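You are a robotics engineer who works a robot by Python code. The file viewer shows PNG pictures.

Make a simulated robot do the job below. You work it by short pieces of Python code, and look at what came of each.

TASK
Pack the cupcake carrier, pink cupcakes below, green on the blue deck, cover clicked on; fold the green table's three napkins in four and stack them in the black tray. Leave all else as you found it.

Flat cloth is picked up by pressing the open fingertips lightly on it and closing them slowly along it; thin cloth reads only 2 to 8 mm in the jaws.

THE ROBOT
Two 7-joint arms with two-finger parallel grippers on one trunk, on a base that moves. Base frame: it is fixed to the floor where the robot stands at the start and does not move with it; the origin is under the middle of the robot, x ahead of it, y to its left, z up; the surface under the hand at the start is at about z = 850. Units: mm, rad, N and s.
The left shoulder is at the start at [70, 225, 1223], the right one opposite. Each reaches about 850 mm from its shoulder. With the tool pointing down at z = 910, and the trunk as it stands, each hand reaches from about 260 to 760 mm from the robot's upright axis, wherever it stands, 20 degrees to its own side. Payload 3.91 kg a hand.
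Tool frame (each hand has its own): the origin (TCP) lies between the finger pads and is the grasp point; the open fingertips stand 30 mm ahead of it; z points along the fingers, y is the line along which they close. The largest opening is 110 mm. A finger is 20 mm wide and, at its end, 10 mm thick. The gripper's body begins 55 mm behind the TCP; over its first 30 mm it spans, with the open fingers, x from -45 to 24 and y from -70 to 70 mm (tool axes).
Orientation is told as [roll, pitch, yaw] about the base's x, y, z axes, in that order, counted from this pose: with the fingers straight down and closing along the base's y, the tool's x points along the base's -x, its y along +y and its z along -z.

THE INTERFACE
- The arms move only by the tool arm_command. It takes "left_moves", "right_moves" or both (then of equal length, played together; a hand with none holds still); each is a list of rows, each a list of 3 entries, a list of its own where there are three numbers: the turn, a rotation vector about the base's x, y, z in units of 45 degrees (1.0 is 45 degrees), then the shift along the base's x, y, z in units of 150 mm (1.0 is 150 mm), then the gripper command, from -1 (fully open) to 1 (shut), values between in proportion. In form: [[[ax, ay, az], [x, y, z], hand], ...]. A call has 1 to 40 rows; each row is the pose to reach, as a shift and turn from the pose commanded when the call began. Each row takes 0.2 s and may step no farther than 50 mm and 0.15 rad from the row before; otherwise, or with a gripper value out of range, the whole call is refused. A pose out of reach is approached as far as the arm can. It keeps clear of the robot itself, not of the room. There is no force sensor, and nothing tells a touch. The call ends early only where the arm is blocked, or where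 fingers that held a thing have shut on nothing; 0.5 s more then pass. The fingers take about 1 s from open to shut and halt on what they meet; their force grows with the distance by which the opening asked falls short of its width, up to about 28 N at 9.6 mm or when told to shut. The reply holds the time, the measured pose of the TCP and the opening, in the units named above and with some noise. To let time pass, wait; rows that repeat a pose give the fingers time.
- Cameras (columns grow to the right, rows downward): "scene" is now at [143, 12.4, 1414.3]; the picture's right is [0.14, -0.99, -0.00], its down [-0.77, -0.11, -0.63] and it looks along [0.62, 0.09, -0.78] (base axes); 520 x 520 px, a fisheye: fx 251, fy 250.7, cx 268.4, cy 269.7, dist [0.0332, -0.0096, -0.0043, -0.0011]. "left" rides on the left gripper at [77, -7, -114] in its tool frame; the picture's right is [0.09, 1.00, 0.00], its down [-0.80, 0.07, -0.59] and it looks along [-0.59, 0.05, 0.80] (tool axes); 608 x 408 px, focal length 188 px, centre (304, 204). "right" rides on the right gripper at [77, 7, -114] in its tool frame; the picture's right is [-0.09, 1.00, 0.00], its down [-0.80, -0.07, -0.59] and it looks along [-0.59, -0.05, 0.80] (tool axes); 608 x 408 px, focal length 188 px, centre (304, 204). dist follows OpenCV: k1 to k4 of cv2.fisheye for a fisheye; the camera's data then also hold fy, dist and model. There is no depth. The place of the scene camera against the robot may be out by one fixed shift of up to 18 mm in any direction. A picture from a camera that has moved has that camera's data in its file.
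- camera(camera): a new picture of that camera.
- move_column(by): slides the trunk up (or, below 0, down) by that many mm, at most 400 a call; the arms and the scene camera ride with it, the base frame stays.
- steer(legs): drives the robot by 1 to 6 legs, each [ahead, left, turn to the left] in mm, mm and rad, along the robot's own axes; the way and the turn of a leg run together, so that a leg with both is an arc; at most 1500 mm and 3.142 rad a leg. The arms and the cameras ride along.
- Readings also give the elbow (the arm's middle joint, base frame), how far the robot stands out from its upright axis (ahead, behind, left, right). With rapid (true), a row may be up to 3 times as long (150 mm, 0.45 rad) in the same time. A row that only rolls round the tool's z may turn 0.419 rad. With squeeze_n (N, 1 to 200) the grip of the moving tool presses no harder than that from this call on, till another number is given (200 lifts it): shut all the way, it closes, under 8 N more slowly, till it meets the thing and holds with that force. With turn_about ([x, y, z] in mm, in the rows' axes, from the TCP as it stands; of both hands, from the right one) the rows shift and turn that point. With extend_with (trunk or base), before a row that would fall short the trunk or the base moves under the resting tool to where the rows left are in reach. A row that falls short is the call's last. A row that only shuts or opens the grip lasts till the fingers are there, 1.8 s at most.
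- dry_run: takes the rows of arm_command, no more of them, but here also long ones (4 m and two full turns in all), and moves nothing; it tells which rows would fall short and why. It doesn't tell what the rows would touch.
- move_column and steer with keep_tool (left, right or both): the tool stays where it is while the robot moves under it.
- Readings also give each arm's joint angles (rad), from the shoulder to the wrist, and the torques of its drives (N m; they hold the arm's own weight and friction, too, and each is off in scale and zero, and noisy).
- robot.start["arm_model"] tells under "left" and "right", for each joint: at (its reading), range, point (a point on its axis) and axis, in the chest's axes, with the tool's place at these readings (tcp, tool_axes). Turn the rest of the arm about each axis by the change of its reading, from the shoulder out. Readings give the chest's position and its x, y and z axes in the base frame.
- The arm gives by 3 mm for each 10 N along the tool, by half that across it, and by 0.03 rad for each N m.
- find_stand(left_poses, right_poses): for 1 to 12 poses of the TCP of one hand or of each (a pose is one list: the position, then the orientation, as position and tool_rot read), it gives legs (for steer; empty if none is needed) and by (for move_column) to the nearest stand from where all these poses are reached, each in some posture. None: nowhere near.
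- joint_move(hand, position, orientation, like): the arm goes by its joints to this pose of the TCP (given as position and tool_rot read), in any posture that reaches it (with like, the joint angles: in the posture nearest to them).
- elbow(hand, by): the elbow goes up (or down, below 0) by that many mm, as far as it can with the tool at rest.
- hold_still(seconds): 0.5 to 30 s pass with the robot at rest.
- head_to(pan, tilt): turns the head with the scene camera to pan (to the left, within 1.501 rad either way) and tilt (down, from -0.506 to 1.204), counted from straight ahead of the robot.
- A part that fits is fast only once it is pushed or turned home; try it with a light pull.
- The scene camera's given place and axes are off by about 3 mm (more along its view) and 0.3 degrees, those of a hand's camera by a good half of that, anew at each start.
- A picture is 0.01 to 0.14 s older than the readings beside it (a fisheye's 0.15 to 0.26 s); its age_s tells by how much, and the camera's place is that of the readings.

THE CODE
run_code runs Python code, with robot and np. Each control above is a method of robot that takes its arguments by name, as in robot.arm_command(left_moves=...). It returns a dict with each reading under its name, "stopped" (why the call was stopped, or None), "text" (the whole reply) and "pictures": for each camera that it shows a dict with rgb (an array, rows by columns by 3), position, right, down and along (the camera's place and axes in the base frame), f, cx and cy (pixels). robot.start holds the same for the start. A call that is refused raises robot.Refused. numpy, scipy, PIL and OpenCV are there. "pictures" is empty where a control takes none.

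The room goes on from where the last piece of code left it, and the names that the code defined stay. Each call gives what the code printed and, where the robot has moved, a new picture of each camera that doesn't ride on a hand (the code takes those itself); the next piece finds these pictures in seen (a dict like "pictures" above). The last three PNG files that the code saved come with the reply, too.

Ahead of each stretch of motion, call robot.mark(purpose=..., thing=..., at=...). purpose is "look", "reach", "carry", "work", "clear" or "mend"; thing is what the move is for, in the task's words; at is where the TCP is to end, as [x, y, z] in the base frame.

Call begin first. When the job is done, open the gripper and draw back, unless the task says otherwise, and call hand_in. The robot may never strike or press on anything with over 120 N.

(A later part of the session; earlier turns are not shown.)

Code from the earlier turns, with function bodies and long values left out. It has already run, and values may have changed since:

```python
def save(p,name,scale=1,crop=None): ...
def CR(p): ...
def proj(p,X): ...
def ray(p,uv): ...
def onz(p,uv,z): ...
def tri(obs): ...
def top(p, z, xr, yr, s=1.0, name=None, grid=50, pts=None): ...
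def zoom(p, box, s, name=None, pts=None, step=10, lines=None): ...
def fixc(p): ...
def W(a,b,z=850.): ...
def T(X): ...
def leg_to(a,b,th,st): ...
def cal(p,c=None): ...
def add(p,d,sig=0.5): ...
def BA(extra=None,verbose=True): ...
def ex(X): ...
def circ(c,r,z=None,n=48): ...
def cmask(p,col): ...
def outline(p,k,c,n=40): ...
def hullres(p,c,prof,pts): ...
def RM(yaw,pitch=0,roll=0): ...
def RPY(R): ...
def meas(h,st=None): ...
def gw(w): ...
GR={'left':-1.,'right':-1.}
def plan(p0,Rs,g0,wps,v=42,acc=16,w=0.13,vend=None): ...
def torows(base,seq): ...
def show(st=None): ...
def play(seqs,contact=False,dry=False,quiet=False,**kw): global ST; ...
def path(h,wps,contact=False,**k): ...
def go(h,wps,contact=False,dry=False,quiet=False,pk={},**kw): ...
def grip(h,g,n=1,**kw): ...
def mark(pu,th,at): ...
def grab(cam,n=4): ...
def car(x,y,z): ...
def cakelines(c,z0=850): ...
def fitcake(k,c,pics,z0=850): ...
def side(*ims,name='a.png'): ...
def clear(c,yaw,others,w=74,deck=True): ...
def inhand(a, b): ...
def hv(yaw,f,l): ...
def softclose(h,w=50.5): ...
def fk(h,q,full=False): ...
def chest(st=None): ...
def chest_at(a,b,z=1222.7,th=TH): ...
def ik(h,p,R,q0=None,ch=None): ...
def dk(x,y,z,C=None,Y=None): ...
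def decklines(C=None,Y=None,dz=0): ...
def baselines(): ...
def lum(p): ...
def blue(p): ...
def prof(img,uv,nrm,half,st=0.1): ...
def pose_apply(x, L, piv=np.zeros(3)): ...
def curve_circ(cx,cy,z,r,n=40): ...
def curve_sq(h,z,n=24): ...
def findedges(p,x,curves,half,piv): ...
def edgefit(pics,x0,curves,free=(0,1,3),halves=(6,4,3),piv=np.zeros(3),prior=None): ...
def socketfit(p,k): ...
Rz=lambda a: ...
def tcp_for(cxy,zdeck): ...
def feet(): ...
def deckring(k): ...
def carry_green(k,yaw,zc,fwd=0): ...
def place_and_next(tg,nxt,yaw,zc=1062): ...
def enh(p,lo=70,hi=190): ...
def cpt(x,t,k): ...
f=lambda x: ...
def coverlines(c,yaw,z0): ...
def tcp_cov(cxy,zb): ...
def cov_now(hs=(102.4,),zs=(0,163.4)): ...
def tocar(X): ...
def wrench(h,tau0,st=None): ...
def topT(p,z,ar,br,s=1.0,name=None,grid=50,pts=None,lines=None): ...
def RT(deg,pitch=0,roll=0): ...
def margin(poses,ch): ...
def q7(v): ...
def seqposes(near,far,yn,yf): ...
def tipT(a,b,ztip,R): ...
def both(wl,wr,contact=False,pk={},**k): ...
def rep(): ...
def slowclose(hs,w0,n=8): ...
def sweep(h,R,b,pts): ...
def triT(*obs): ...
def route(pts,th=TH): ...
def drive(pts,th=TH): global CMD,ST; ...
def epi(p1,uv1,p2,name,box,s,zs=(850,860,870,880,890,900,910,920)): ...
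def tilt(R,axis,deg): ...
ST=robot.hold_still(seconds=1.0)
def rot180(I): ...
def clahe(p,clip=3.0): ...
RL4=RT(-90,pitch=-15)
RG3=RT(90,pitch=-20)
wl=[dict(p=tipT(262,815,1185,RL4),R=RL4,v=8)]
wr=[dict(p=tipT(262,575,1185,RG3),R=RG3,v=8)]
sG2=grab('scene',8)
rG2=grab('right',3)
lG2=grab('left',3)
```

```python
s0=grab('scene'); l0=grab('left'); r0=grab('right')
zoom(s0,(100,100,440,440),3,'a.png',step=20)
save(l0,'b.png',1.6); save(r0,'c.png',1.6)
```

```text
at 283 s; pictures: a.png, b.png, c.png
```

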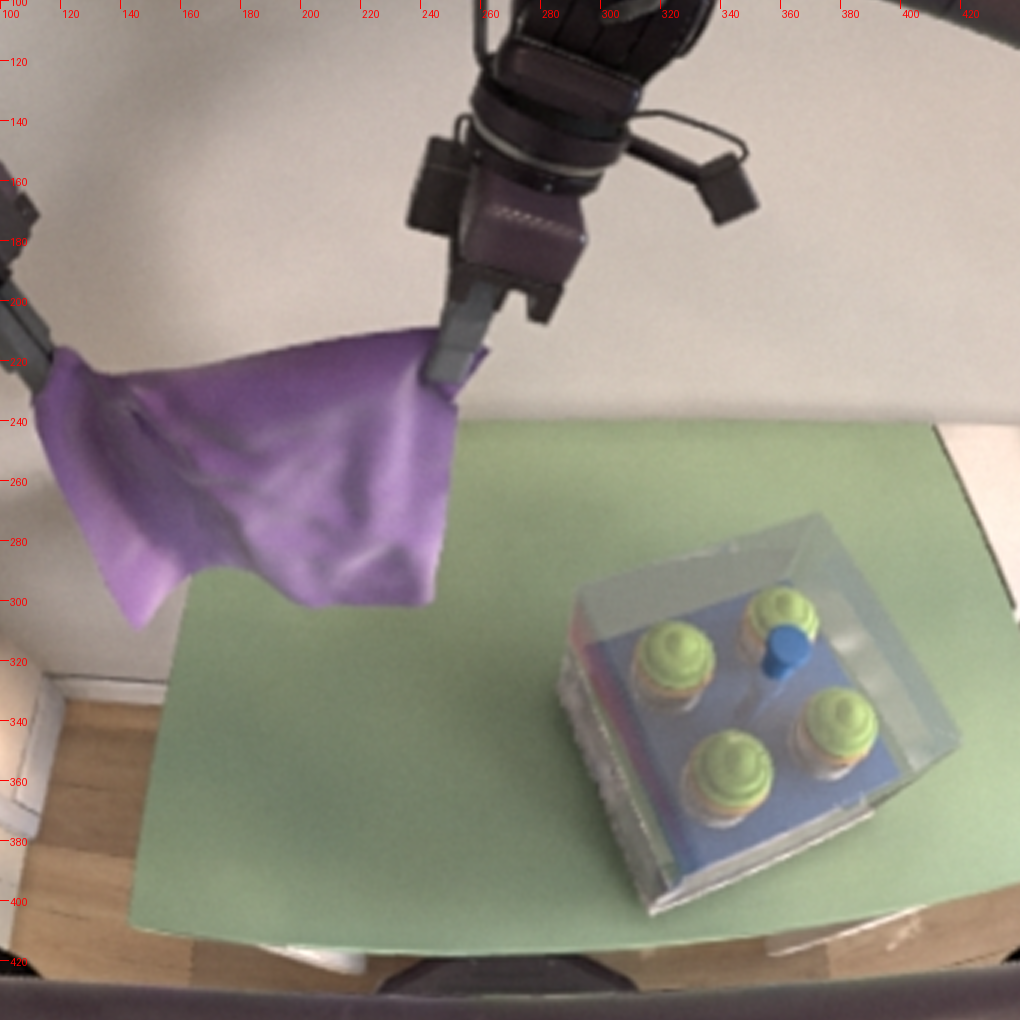

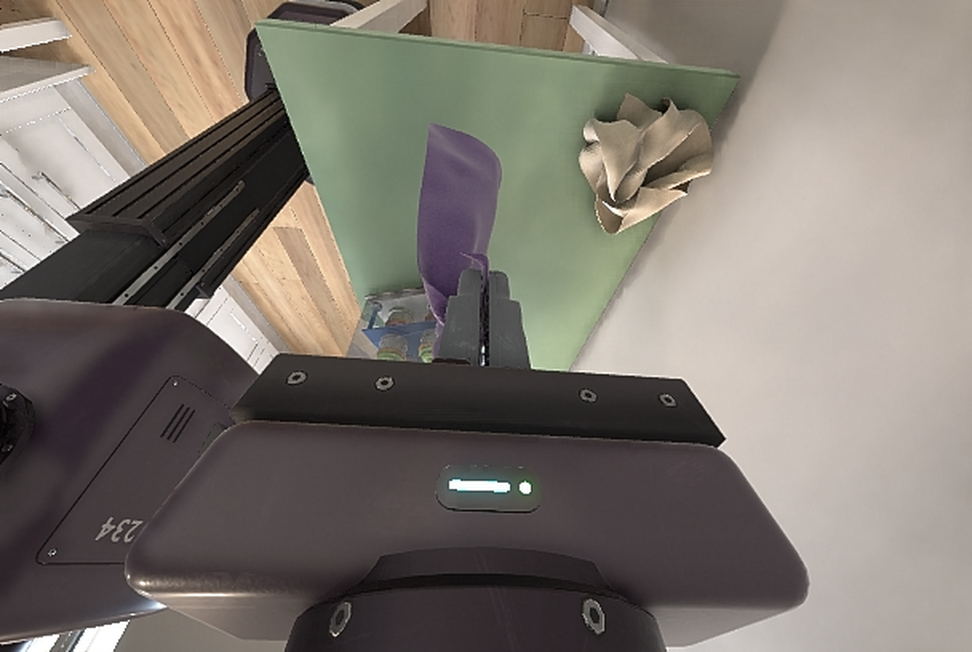

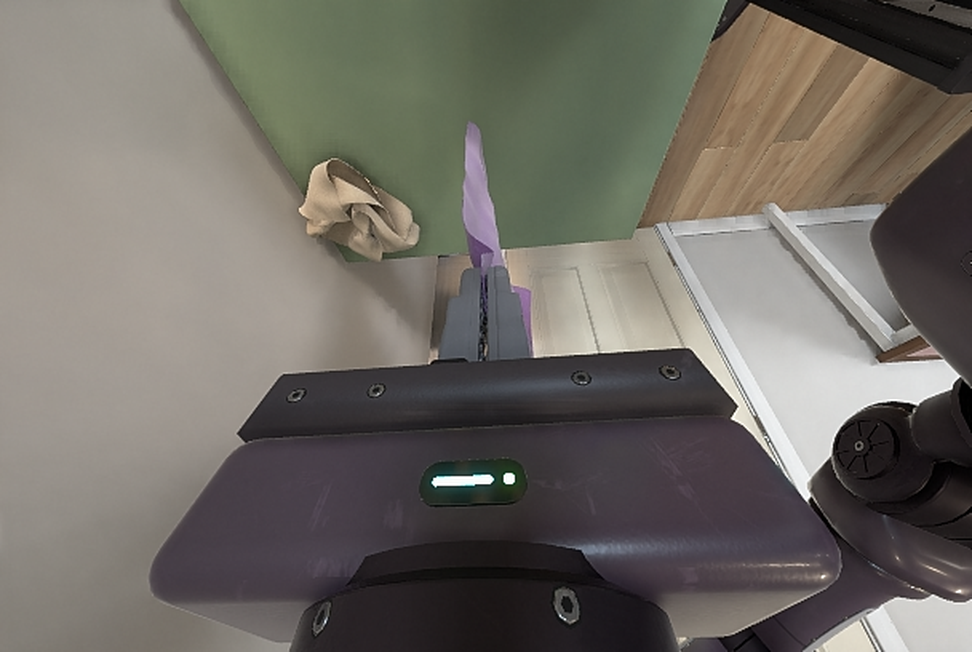

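```python
RLs=RT(-90,pitch=-5); RRs=RT(90,pitch=-5)
def sweep(bl,br,pts,RLx,RRx):
    wl=[dict(p=tipT(a,bl,z,RLx),R=RLx,v=v,r=r) for a,z,v,r in pts]; wr=[dict(p=tipT(a,br,z,RRx),R=RRx,v=v,r=r) for a,z,v,r in pts]
    return wl,wr
pts=[(55,1140,36,20),(190,1020,24,60),(300,905,20,40),(348,862,16,0)]
wl,wr=sweep(792,552,pts,RLs,RRs)
print(len(path('left',wl,True)),len(path('right',wr,True)))
both(wl,wr,contact=True,dry=True)
for h,w_ in (('left',wl),('right',wr)):
    for q in w_: print(h,ik(h,q['p'],q['R']))
print({k:v for k,v in ST.items() if k not in('text','pictures')})
```

```text
29 29
29 rows; left hand would fall short: row 5, 6, 7, 8, 9, 10, 11 (row 5: joint 1, 5 at its end (1 is at the shoulder); short by 35.0 mm and 0.035 rad; another posture of the arm reaches the last pose; with extend_with the robot looks for a place from which the rows are in reach)
left (array([ 2.97,  1.12, -2.31,  2.51, -1.47,  0.84,  1.25]), 42.3, 0.0, 5)
left (array([ 2.36,  1.11, -2.31,  2.24, -1.29,  0.29,  1.06]), 0.0, 0.17, 5)
left (array([ 1.86,  0.84, -2.22,  1.72, -1.06,  0.19,  0.87]), 0.0, 0.35, 3)
left (array([ 1.72,  0.69, -2.22,  1.44, -0.98,  0.24,  0.79]), 0.0, 0.35, 3)
right (array([ 2.36,  0.36, -1.53,  2.32, -1.13,  0.69,  2.16]), 0.0, 0.19, 4)
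right (array([ 2.05,  0.28, -1.9 ,  1.98, -1.12,  0.33,  1.71]), 0.0, 0.35, 5)
right (array([ 1.71,  0.15, -2.01,  1.46, -1.09,  0.21,  1.31]), 0.0, 0.38, 5)
right (array([ 1.58,  0.05, -2.01,  1.14, -1.09,  0.22,  1.12]), 0.0, 0.38, 5)
{'stopped': None, 'time': 280.1, 'left_position': [914.4, 455.9, 1214.1], 'left_tool_rot': [0.0, -0.269, -2.002], 'left_gripper_width': 2.3, 'left_joint angles': [2.669, 0.958, -2.339, 1.799, -1.459, 0.787, 0.721], 'left_joint torques': [9.03, -5.26, 5.33, -3.96, -0.16, -0.9, 0.16], 'left_elbow': [738.0, 736.0, 1426.0], 'right_position': [808.9, 223.8, 1212.4], 'right_tool_rot': [-0.002, -0.344, 1.145], 'right_gripper_width': 1.7, 'right_joint angles': [2.197, 0.394, -1.721, 1.712, -1.182, 0.648, 1.492], 'right_joint torques': [15.86, 3.53, 6.74, -3.88, -0.49, -0.01, 0.12], 'right_elbow': [526.0, -31.0, 1433.0], "left joints allow a turn about the tool's z of": [3.665, -2.269], "right joints allow a turn about the tool's z of": [1.571, -5.061], 'trunk travel left (down, up)': [-763.0, 177.0], 'robot x, y, heading': [390.1, 389.7, -0.438], 'stands out': [510.0, 260.0, 540.0, 380.0], 'chest position': [394.9, 388.4, 1267.8], 'chest axes': [[0.9042, -0.4272, -0.0038], [0.4272, 0.9042, -0.0013], [0.004, -0.0004, 1.0]], 'head pan, tilt': [-0.002, 0.901]}
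at 283 s; pictures: scene
```

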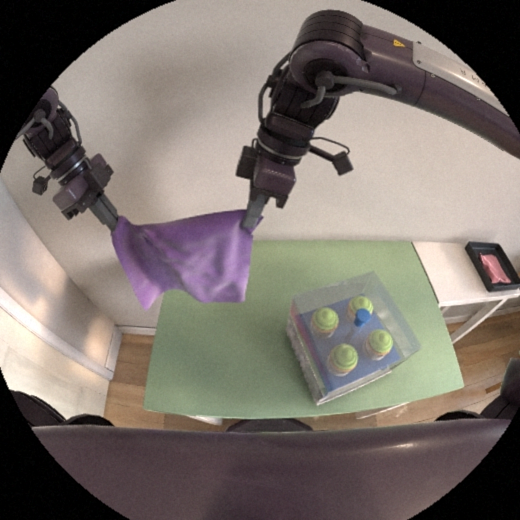

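```python
ch=chest_at(-288,545,1265)
for h,w_ in (('left',wl),('right',wr)):
    for q in w_: print(h,ik(h,q['p'],q['R'],ch=ch))
print(ik('left',tipT(200,775,850,RT(-90)),RT(-90),ch=ch),ik('right',tipT(200,585,850,RT(90,pitch=10)),RT(90,pitch=10),ch=ch))
```

```text
left (array([ 2.79,  1.07, -2.31,  2.29, -1.47,  0.68,  1.07]), 0.0, 0.0, 5)
left (array([ 2.21,  0.84, -2.27,  1.83, -1.2 ,  0.4 ,  0.92]), 0.0, 0.27, 5)
left (array([ 1.77,  0.54, -2.22,  1.21, -1.05,  0.41,  0.71]), 0.0, 0.35, 3)
left (array([ 1.57,  0.33, -2.22,  0.75, -1.05,  0.53,  0.56]), 0.0, 0.35, 3)
right (array([ 2.4 ,  0.34, -1.81,  2.06, -1.12,  0.69,  1.82]), 0.0, 0.35, 5)
right (array([ 2.02,  0.2 , -2.01,  1.62, -1.12,  0.45,  1.44]), 0.0, 0.35, 5)
right (array([ 1.67, -0.05, -2.13,  0.91, -1.09,  0.46,  1.06]), 0.0, 0.35, 2)
right (array([ 1.48, -0.32, -2.57,  0.38, -0.87,  0.87,  1.09]), 0.0, 0.0, 3)
(array([ 1.72,  0.68, -2.21,  1.63, -1.02,  0.09,  0.93]), 0.0, 0.35, 3) (array([ 1.63, -0.27, -2.21,  1.06, -1.19,  0.33,  1.35]), 0.0, 0.14, 2)
at 283 s; pictures: none, as the robot has not moved
```

```python
pts=[(72,1128,36,20),(195,1012,24,60),(300,905,20,40),(346,862,16,0)]
wl,wr=sweep(792,552,pts,RLs,RRs)
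for a_s in(-240,-265):
  for b_s in (545,610,665):
    for zc in (1265,1310):
        ch=chest_at(a_s,b_s,zc)
        print(a_s,b_s,zc,[ik(h,w_[i]['p'],w_[i]['R'],ch=ch)[1:] for h,w_ in (('left',wl),('right',wr)) for i in (0,3)])
```

```text
-240 545 1265 [(0.0, 0.0, 5), (0.0, 0.35, 3), (0.0, 0.35, 4), (0.0, 0.33, 2)]
-240 545 1310 [(0.0, 0.0, 5), (0.0, 0.35, 3), (0.0, 0.32, 4), (0.0, 0.28, 2)]
-240 610 1265 [(0.0, 0.07, 4), (0.0, 0.35, 3), (0.0, 0.21, 4), (0.0, 0.38, 5)]
-240 610 1310 [(0.0, 0.03, 4), (0.0, 0.35, 3), (0.0, 0.17, 4), (0.0, 0.43, 5)]
-240 665 1265 [(0.0, 0.11, 4), (0.0, 0.35, 3), (0.0, 0.12, 4), (0.0, 0.39, 5)]
-240 665 1310 [(0.0, 0.07, 4), (0.0, 0.35, 3), (0.0, 0.08, 4), (0.0, 0.44, 5)]
-265 545 1265 [(0.0, 0.0, 5), (0.0, 0.35, 3), (0.0, 0.35, 5), (0.0, 0.21, 2)]
-265 545 1310 [(0.0, 0.06, 5), (0.0, 0.35, 3), (0.0, 0.35, 5), (0.0, 0.12, 2)]
-265 610 1265 [(0.0, 0.16, 4), (0.0, 0.35, 3), (0.0, 0.29, 4), (0.0, 0.37, 5)]
-265 610 1310 [(0.0, 0.12, 4), (0.0, 0.35, 3), (0.0, 0.25, 4), (0.0, 0.38, 2)]
-265 665 1265 [(0.0, 0.19, 4), (0.0, 0.35, 3), (0.0, 0.2, 4), (0.0, 0.41, 5)]
-265 665 1310 [(0.0, 0.15, 4), (0.0, 0.35, 3), (0.0, 0.17, 4), (0.0, 0.38, 5)]
at 283 s; pictures: none, as the robot has not moved
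```

```python
mark('carry','purple napkin',tipT(72,552,1128,RRs))
drive([(-275,625)])
ST=robot.hold_still(seconds=0.6); CMD={h:meas(h) for h in GR}; rep()
print(len(path('left',wl,True)),len(path('right',wr,True)))
r=both(wl,wr,contact=True,dry=True)
```

```text
stopped None [-273.  624.    0.] -0.6
left [ 868.3  570.5 1214.1] T [ 172.4  907.7 1214.1] [ 0.002 -0.269 -1.993] w 2.3 q [2.667, 0.956, -2.339, 1.799, -1.457, 0.787, 0.723]
right [ 764.6  337.2 1212.7] T [ 174.8  652.4 1212.7] [-0.004 -0.342  1.156] w 1.7 q [2.197, 0.394, -1.723, 1.712, -1.182, 0.648, 1.489]
t 284.4 stopped None
left tip [ 173.2  898.3 1185.6] cmd [ 173.2  898.3 1185.6] w 2.3 F [ 2.2  0.6 -1.2] [ 0.002 -0.276 -1.995]
right tip [ 174.5  662.5 1183.6] cmd [ 174.5  662.5 1183.6] w 1.7 F [ 0.3 -2.  -0.6] [-0.002 -0.344  1.154]
26 26
26 rows; every row is in reach
at 285 s; pictures: scene
```

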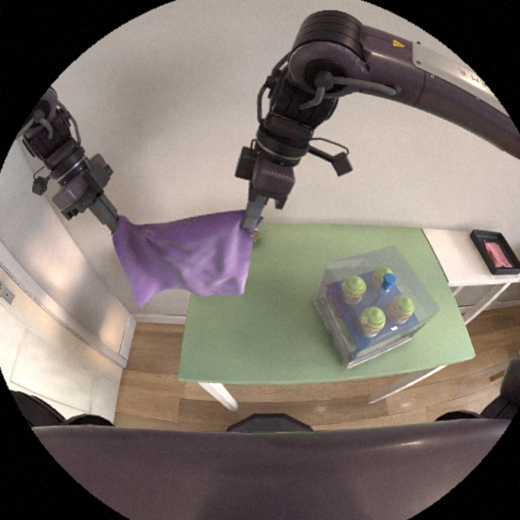

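```python
def spacing(wl,wr):
    a=path('left',wl,True); b=path('right',wr,True); N=max(len(a),len(b)); a=a+[a[-1]]*(N-len(a)); b=b+[b[-1]]*(N-len(b))
    return np.array([np.linalg.norm((x[0]+x[1][:,2]*20)-(y[0]+y[1][:,2]*20)) for x,y in zip(a,b)]).round(0)
pts=[(72,1130,34,25),(195,1012,24,60),(300,905,20,40),(346,862,16,0)]
wl,wr=sweep(791,553,pts,RLs,RRs)
sp=spacing(wl,wr); print(sp)
if sp.max()<245:
    mark('work','purple napkin',wr[-1]['p'])
    both(wl,wr,contact=True)
    rep()
    s1=grab('scene'); l1=grab('left'); r1=grab('right')
    topT(s1,852,(0,560),(460,880),2,'a.png'); save(l1,'b.png',1.6); save(r1,'c.png',1.6)
```

```text
[242. 241. 241. 240. 239. 239. 240. 240. 240. 240. 240. 240. 240. 240. 240. 240. 240. 240. 240. 240. 240. 240. 240. 240. 240. 240.]
left [978.6 394.4 891.5] T [345.8 793.2 891.5] [ 0.    -0.085 -2.   ] w 2.3 q [1.635, 0.291, -2.21, 0.986, -0.995, 0.436, 0.805]
right [878.8 171.5 892.4] T [347.4 549.  892.4] [ 0.    -0.091  1.147] w 1.7 q [1.599, 0.047, -2.208, 0.834, -1.005, 0.487, 0.913]
t 291.5 stopped None
left tip [345.8 790.7 861.6] cmd [346. 791. 862.] w 2.3 F [-4.5 12.9 20. ] [ 0.    -0.085 -2.   ]
right tip [347.4 551.7 862.5] cmd [346. 553. 862.] w 1.7 F [-6.6 -0.6 12.9] [ 0.    -0.091  1.147]
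at 292 s; pictures: scene, a.png, b.png, c.png
```

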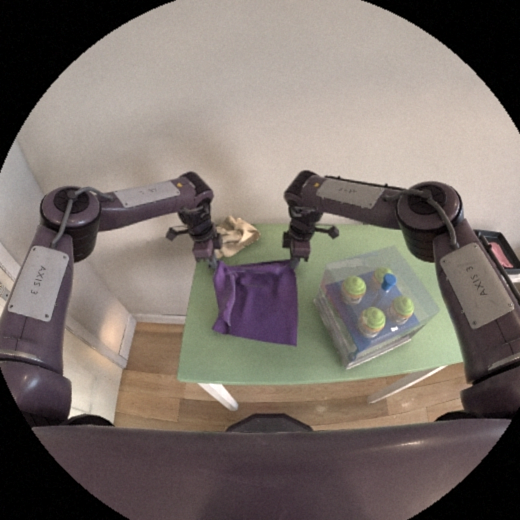

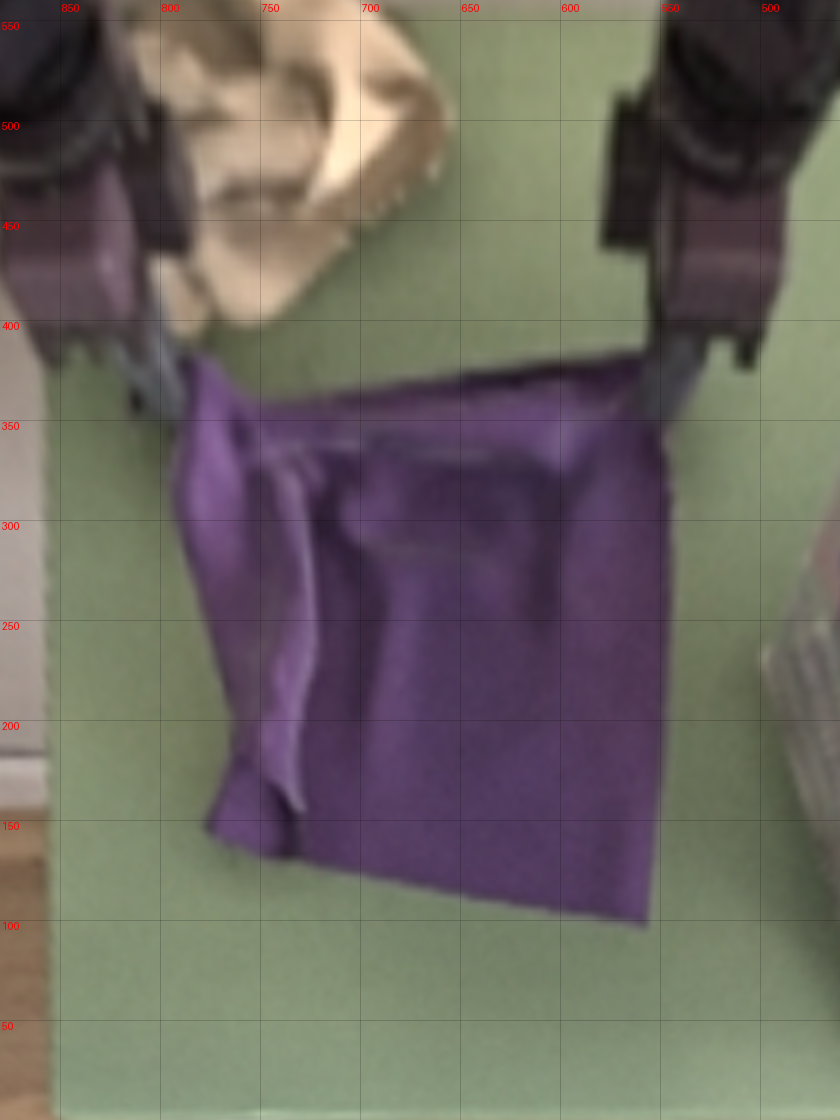

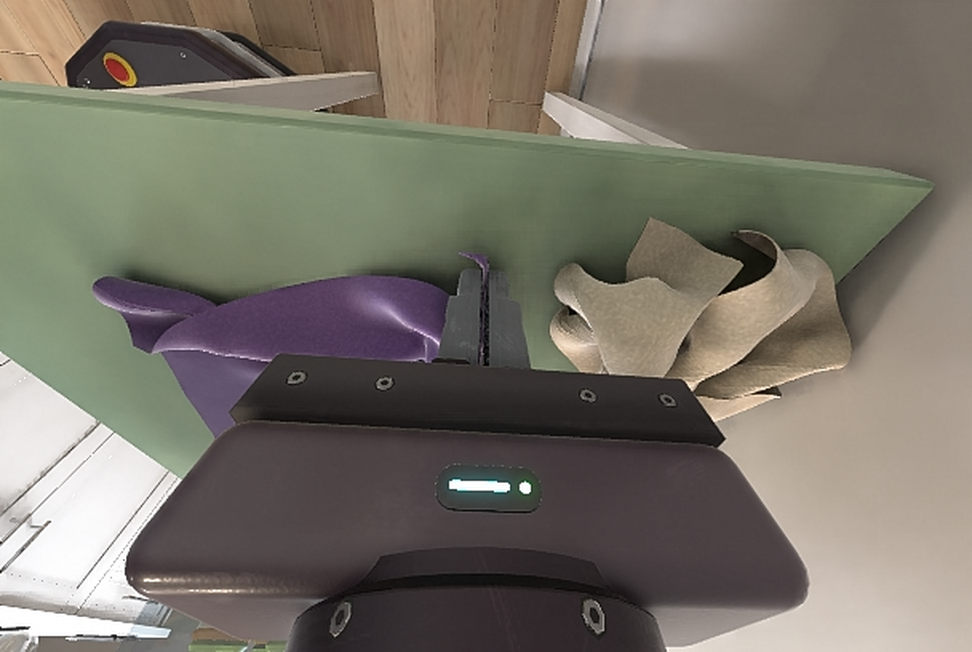

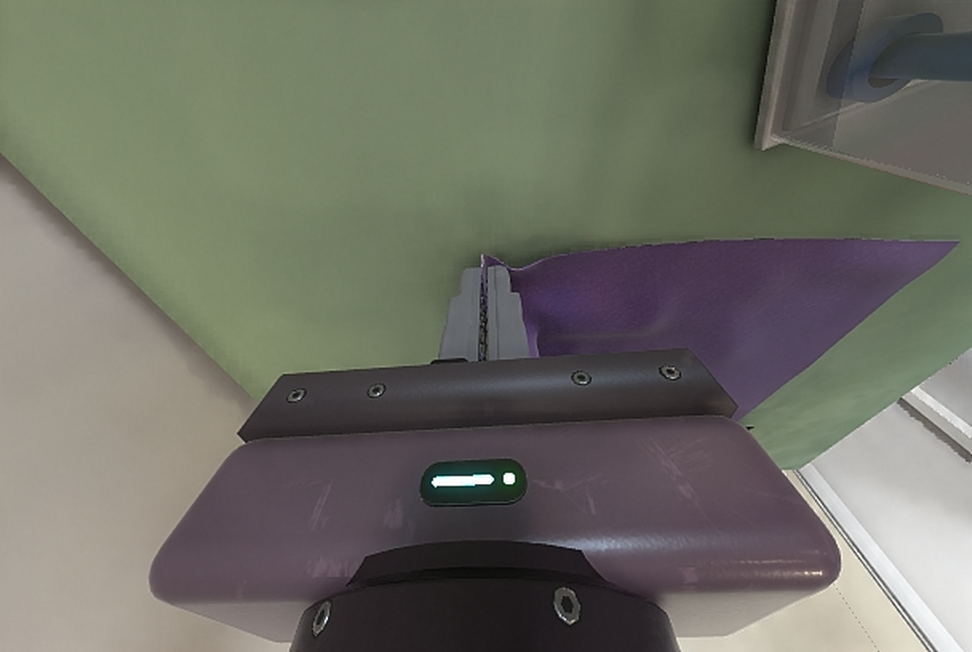

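```python
RL=RT(-90)
mark('clear','purple napkin',tipT(346,795,900,RLs))
go('left',[dict(p=tipT(346,791,862,RLs),R=RLs,g=gw(34))],contact=True,quiet=True)
mark('reach','purple napkin',tipT(190,770,985,RL))
go('left',[dict(p=tipT(346,795,935,RLs),R=RLs,g=gw(34),v=26,r=40),dict(p=tipT(190,770,985,RL),R=RL,g=gw(50))],contact=True)
s2=grab('scene'); l2=grab('left'); r2=grab('right')
topT(s2,852,(0,560),(460,880),2,'a.png'); save(l2,'b.png',1.6); zoom(s2,(190,230,330,370),7,'c.png')
```

```text
left [ 827.4  438.3 1014.8] T [ 190.   770.5 1014.8] [-0.002  0.005 -2.   ] w 49.8 q [1.977, 0.606, -2.042, 1.869, -1.258, 0.244, 1.227]
right [878.7 171.3 892.5] T [347.4 548.8 892.5] [ 0.    -0.091  1.147] w 1.7 q [1.597, 0.045, -2.21, 0.829, -1.005, 0.489, 0.911]
t 295.3 stopped None
at 295 s; pictures: scene, a.png, b.png, c.png
```

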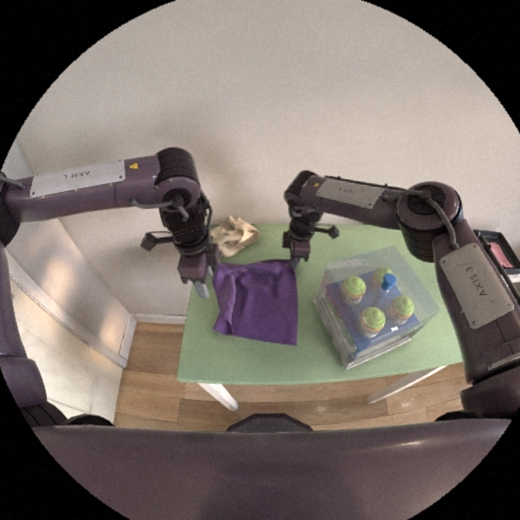

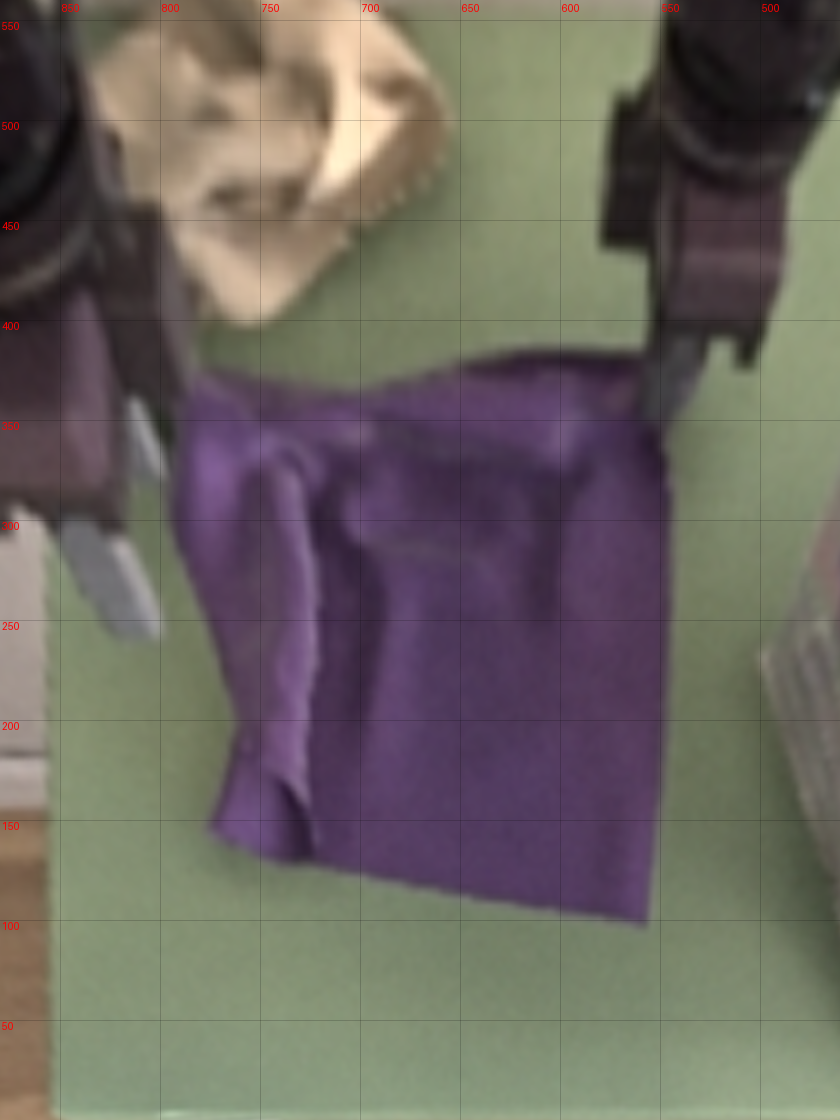

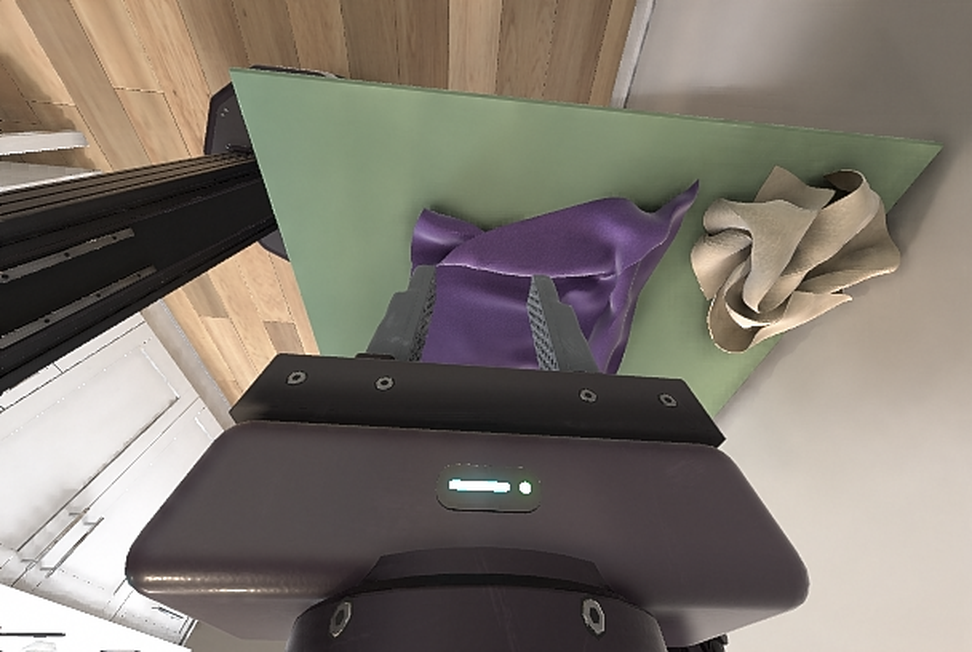

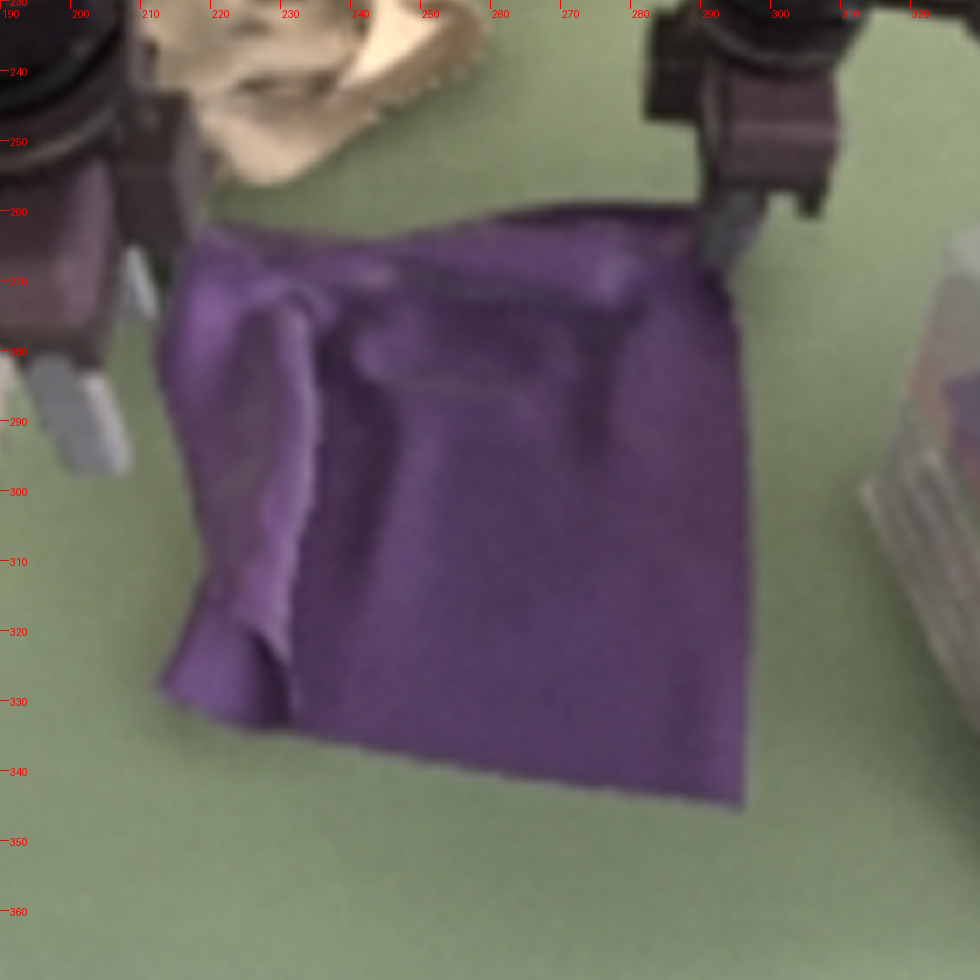

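```python
zoom(enh(l2,10,150),(240,95,460,245),5,'a.png'); zoom(enh(l1,10,150),(40,140,320,290),4,'b.png'); zoom(enh(s2,20,160),(200,250,270,345),10,'c.png')
```

```text
at 295 s; pictures: a.png, b.png, c.png
```

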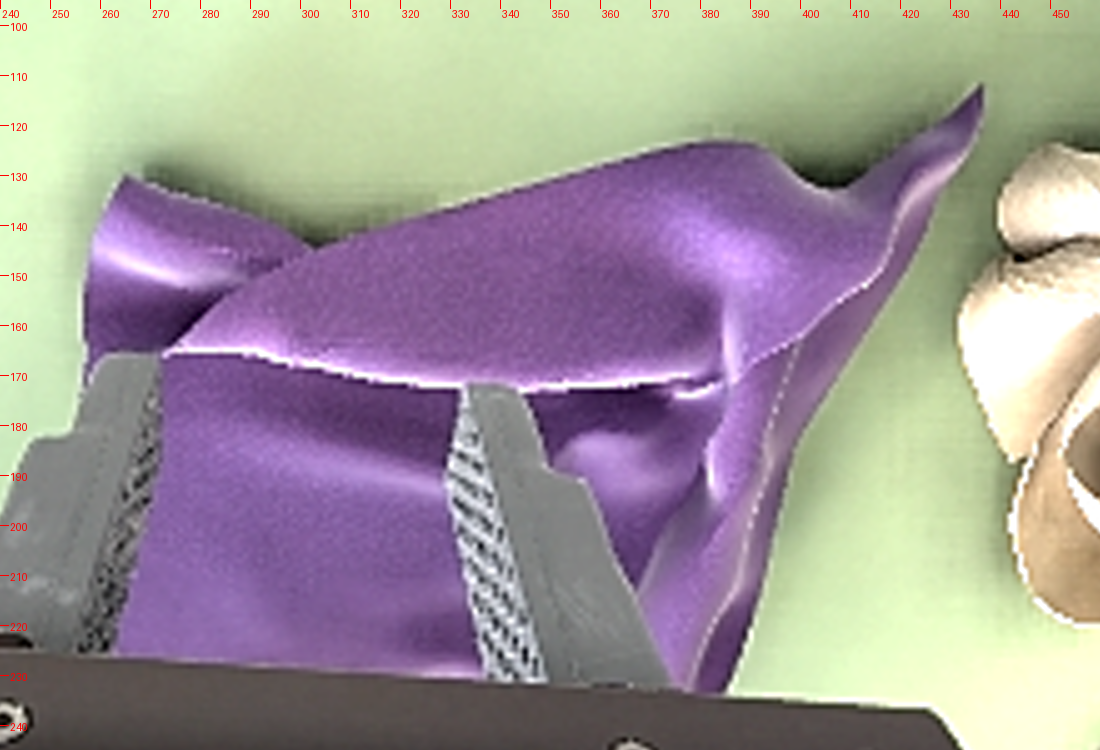

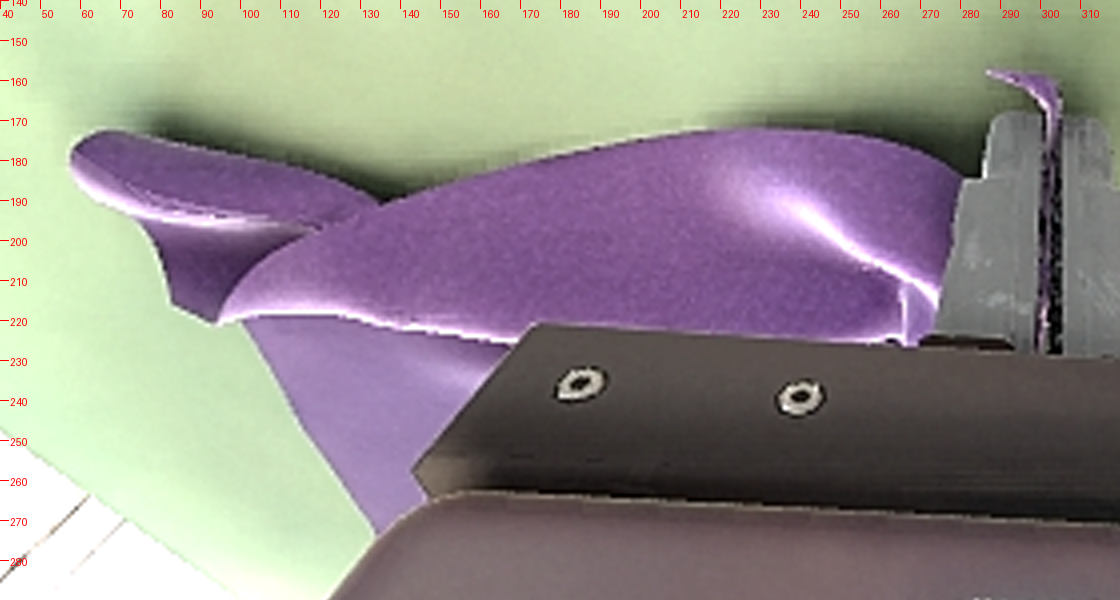

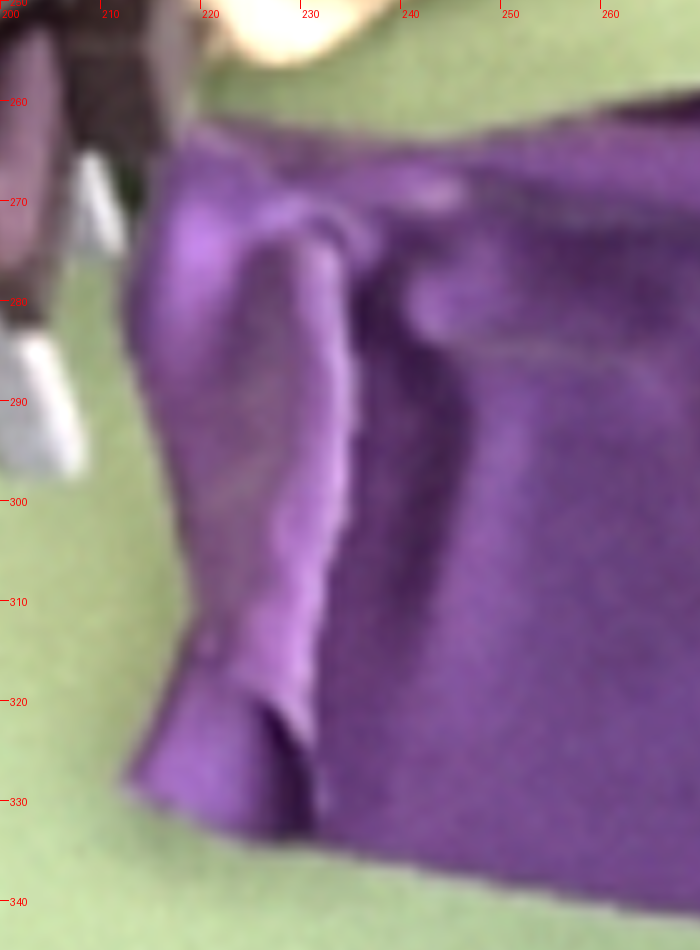

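```python
print('P1',triT((l2,(272,166)),(s2,(231.5,330))), triT((l1,(94,221)),(s1,(230,325))))
print('P2',triT((l2,(265,130)),(s2,(212,328))), triT((l2,(265,130)),(l1,(62,175))))
print('cross',triT((l2,(302,144)),(s2,(219.5,311))))
print('kink',triT((l2,(386,171)),(s2,(229,273))))
print('bulge',triT((l2,(385,123)),(s2,(212,282))))
for z in (852,865,880): print(z,'A',T(onz(cal(l2),(436,112),z)).round(0),'P1',T(onz(cal(l2),(272,166),z)).round(0),'P2',T(onz(cal(l2),(265,130),z)).round(0),'mid',T(onz(cal(l2),(330,172),z)).round(0))
def epi(pa,uv,zs=(850,860,870,880,890,900,910)): return [onz(cal(pa),uv,z) for z in zs]
P=[]
for uv in [(272,166),(265,130),(288,150),(258,150),(258,165),(330,172),(386,171)]: P+=epi(l2,uv)
zoom(cal(enh(s2,20,160)),(200,250,270,345),11,'a.png',pts=P)
s2b=grab('scene',12); zoom(enh(s2b,20,160),(205,300,245,345),22,'b.png',step=5)
l2b=grab('left',8); zoom(enh(l2b,10,150),(250,120,320,190),14,'c.png',step=10)
```

```text
P1 (array([142., 721., 857.]), [2.6, 1.5]) (array([145., 726., 873.]), [2.0, 0.6])
P2 (array([138., 773., 868.]), [0.7, 0.4]) (array([136., 773., 861.]), [0.3, 0.5])
cross (array([189., 759., 867.]), [0.7, 0.4])
kink (array([308., 739., 885.]), [1.9, 0.9])
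bulge (array([301., 795., 849.]), [1.5, 0.7])
852 A [365. 814. 852.] P1 [144. 715. 852.] P2 [135. 770. 852.] mid [238. 713. 852.]
865 A [356. 815. 865.] P1 [146. 721. 865.] P2 [137. 773. 865.] mid [235. 719. 865.]
880 A [347. 817. 880.] P1 [148. 728. 880.] P2 [140. 778. 880.] mid [233. 726. 880.]
at 295 s; pictures: a.png, b.png, c.png
```

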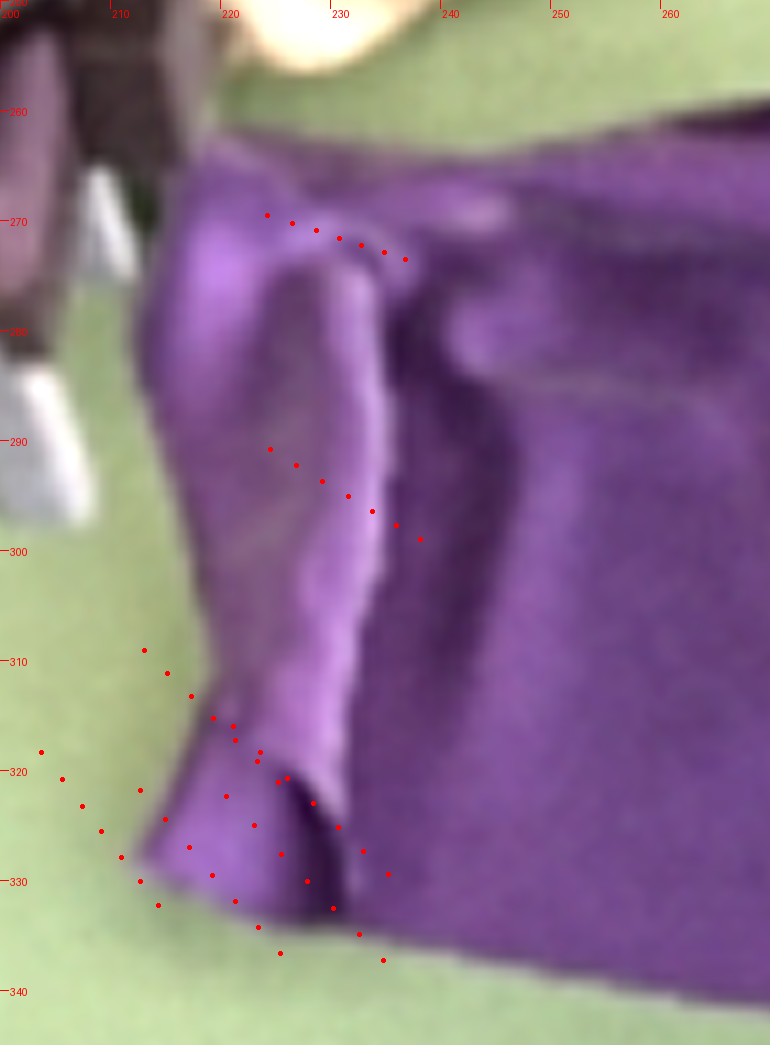

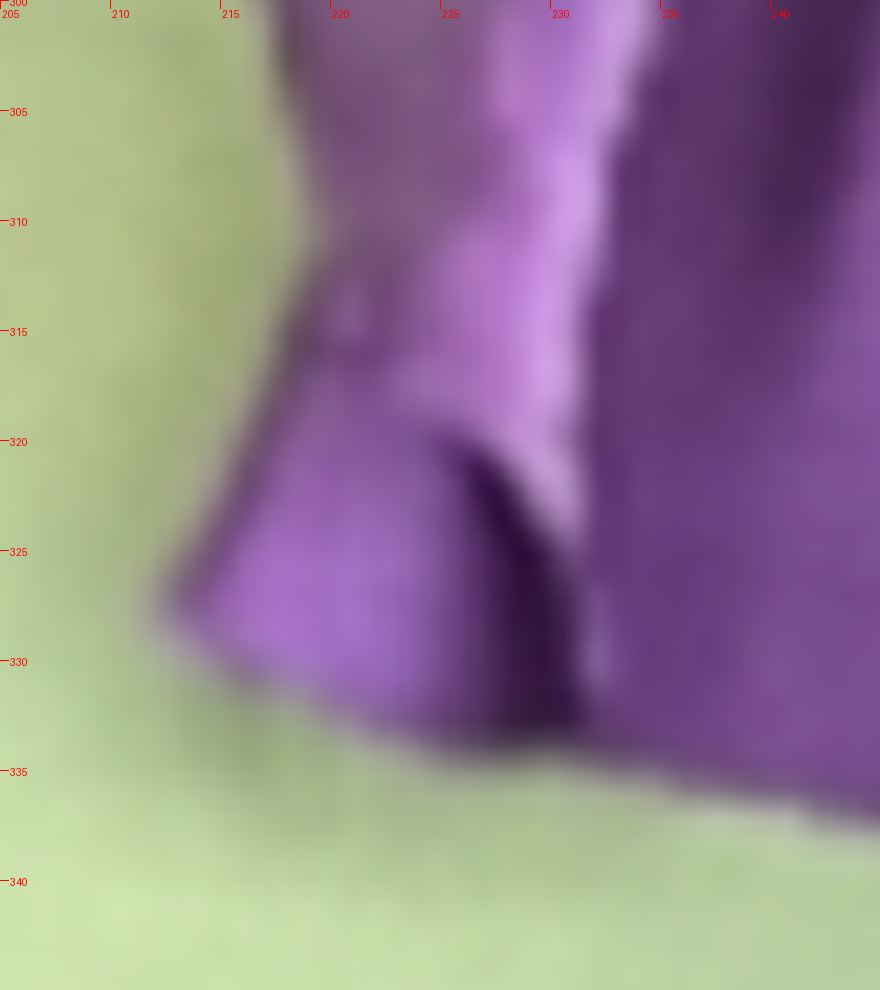

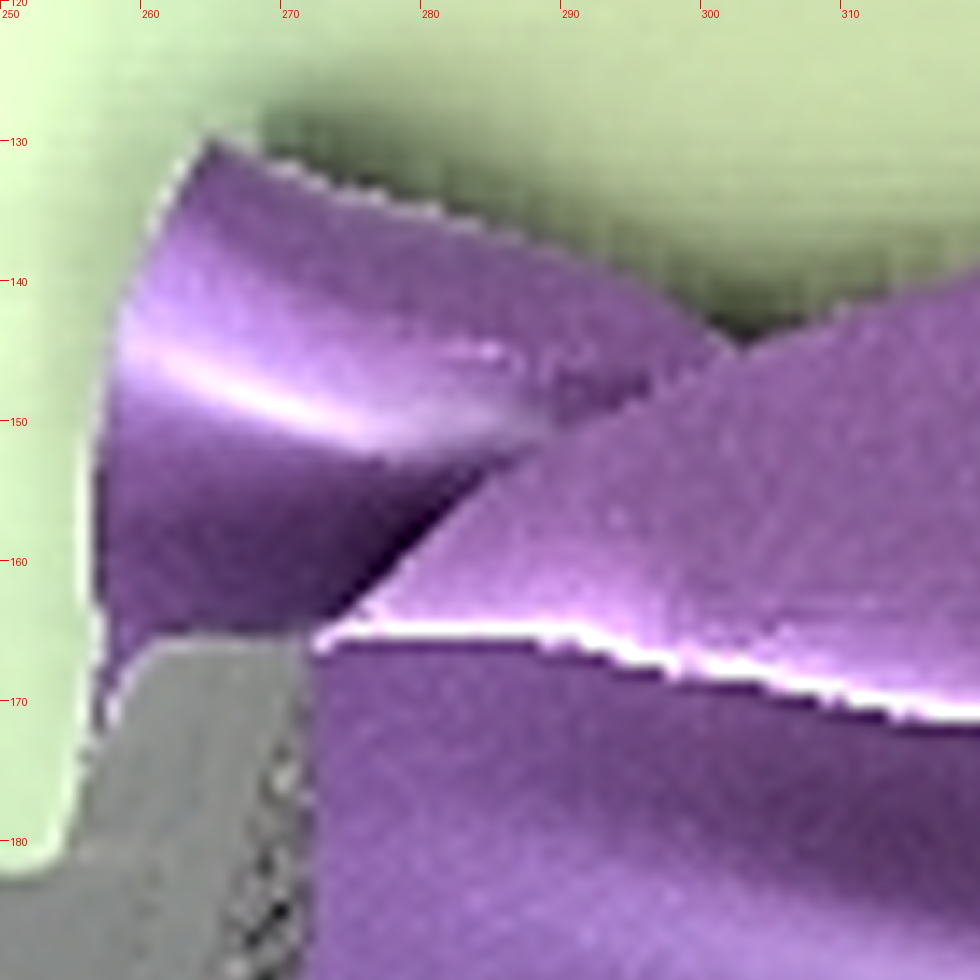

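```python
for yaw,ro in ((0,20),(-15,20),(-180,-20),(-165,-20)):
    R=RT(yaw,roll=ro); R2=RT(yaw,roll=-ro*0.75)
    print(yaw,T(W(0,0,0)+R[:,2]*100).round(0),ik('left',tipT(195,728,865,R),R),ik('left',tipT(160,835,862,R2),R2))
# heights along the hem from l2 + s2
for a_,b_ in [((300,167.5),(231.7,314)),((330,172.5),(234.3,298)),((360,172),(234.5,285))]:
    print(triT((l2,a_),(s2,b_)))
P=[]
for uv in [(290,165.5),(305,168.5),(330,172.5),(360,172)]: P+=epi(l2,uv)
zoom(cal(enh(s2b,20,160)),(205,270,255,340),14,'a.png',pts=P,step=5)
```

```text
0 [ -0.  34. -94.] (array([ 1.72,  0.04, -2.23,  1.46, -1.28,  0.16,  2.94]), 0.0, 0.06, 7) (array([ 1.48,  1.04, -1.86,  1.85, -1.04,  0.04,  2.36]), 0.0, 0.43, 5)
-15 [  9.  33. -94.] (array([ 1.76,  0.05, -2.26,  1.56, -1.23,  0.08,  2.78]), 0.0, 0.23, 7) (array([ 1.54,  0.98, -1.93,  1.79, -1.06,  0.12,  2.11]), 0.0, 0.41, 5)
-180 [ -0.  34. -94.] (array([ 1.78,  0.  , -2.31,  1.48, -1.21,  0.23, -0.16]), 0.0, 0.26, 3) (array([ 1.74,  0.97, -2.22,  1.87, -0.86,  0.12, -0.7 ]), 0.0, 0.35, 3)
-165 [ -9.  33. -94.] (array([ 1.76, -0.01, -2.32,  1.39, -1.22,  0.34,  0.02]), 0.0, 0.24, 3) (array([ 1.74,  1.01, -2.22,  1.93, -0.83,  0.03, -0.44]), 0.0, 0.35, 3)
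(array([186., 723., 862.]), [1.9, 1.1])
(array([234., 720., 866.]), [1.2, 0.6])
(array([281., 723., 862.]), [1.4, 0.7])
at 295 s; pictures: a.png
```

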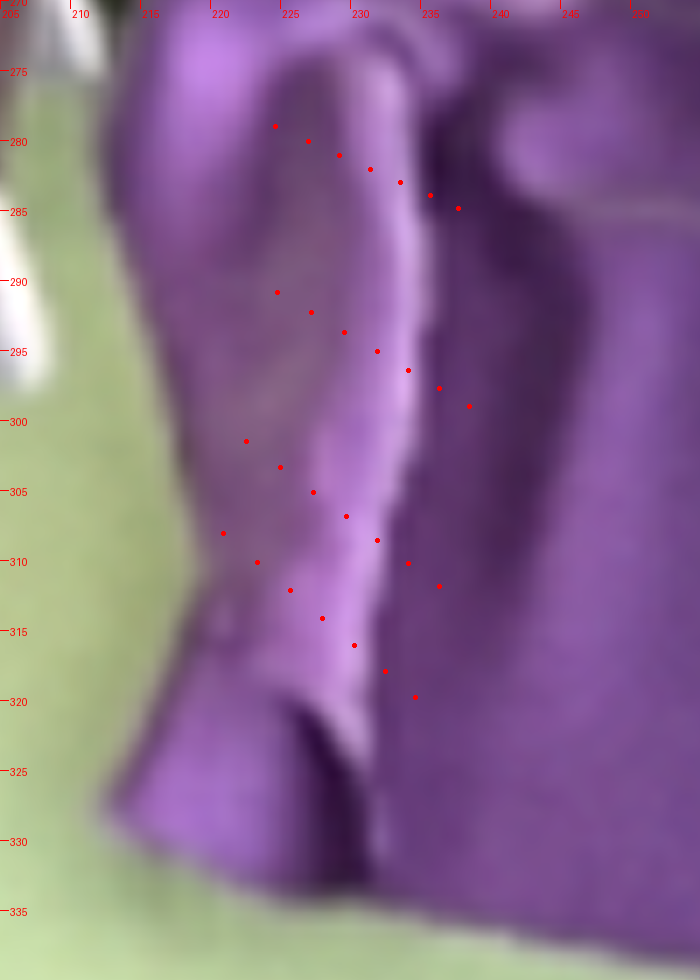

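```python
RF=RT(-12,roll=20)
pf=tipT(195,729,861,RF)
mark('reach','purple napkin',pf)
wp=[dict(p=pf-RF[:,2]*45,R=RF,g=gw(40))]
r=go('left',wp,contact=True,dry=True)
if 'every row' in r['text']:
    go('left',wp,contact=True)
    l3=grab('left'); s3=grab('scene')
    tp=[pf+RF[:,2]*30+RF[:,1]*y+RF[:,0]*x for y in(-20,20) for x in(-10,10)]
    zoom(cal(enh(l3,10,170)),(200,60,430,240),4.5,'a.png',pts=tp); zoom(cal(s3),(190,230,330,370),7,'b.png',pts=tp)
```

```text
15 rows; every row is in reach
left [800.  377.2 931.3] T [190.4 703.5 931.3] [ 0.349  0.012 -0.632] w 40.9 q [1.817, 0.058, -2.173, 1.587, -1.325, 0.147, 2.829]
right [878.4 170.6 892.4] T [347.4 548.  892.4] [ 0.    -0.091  1.147] w 1.7 q [1.597, 0.047, -2.21, 0.829, -1.005, 0.489, 0.911]
t 299.3 stopped None
at 299 s; pictures: scene, a.png, b.png
```

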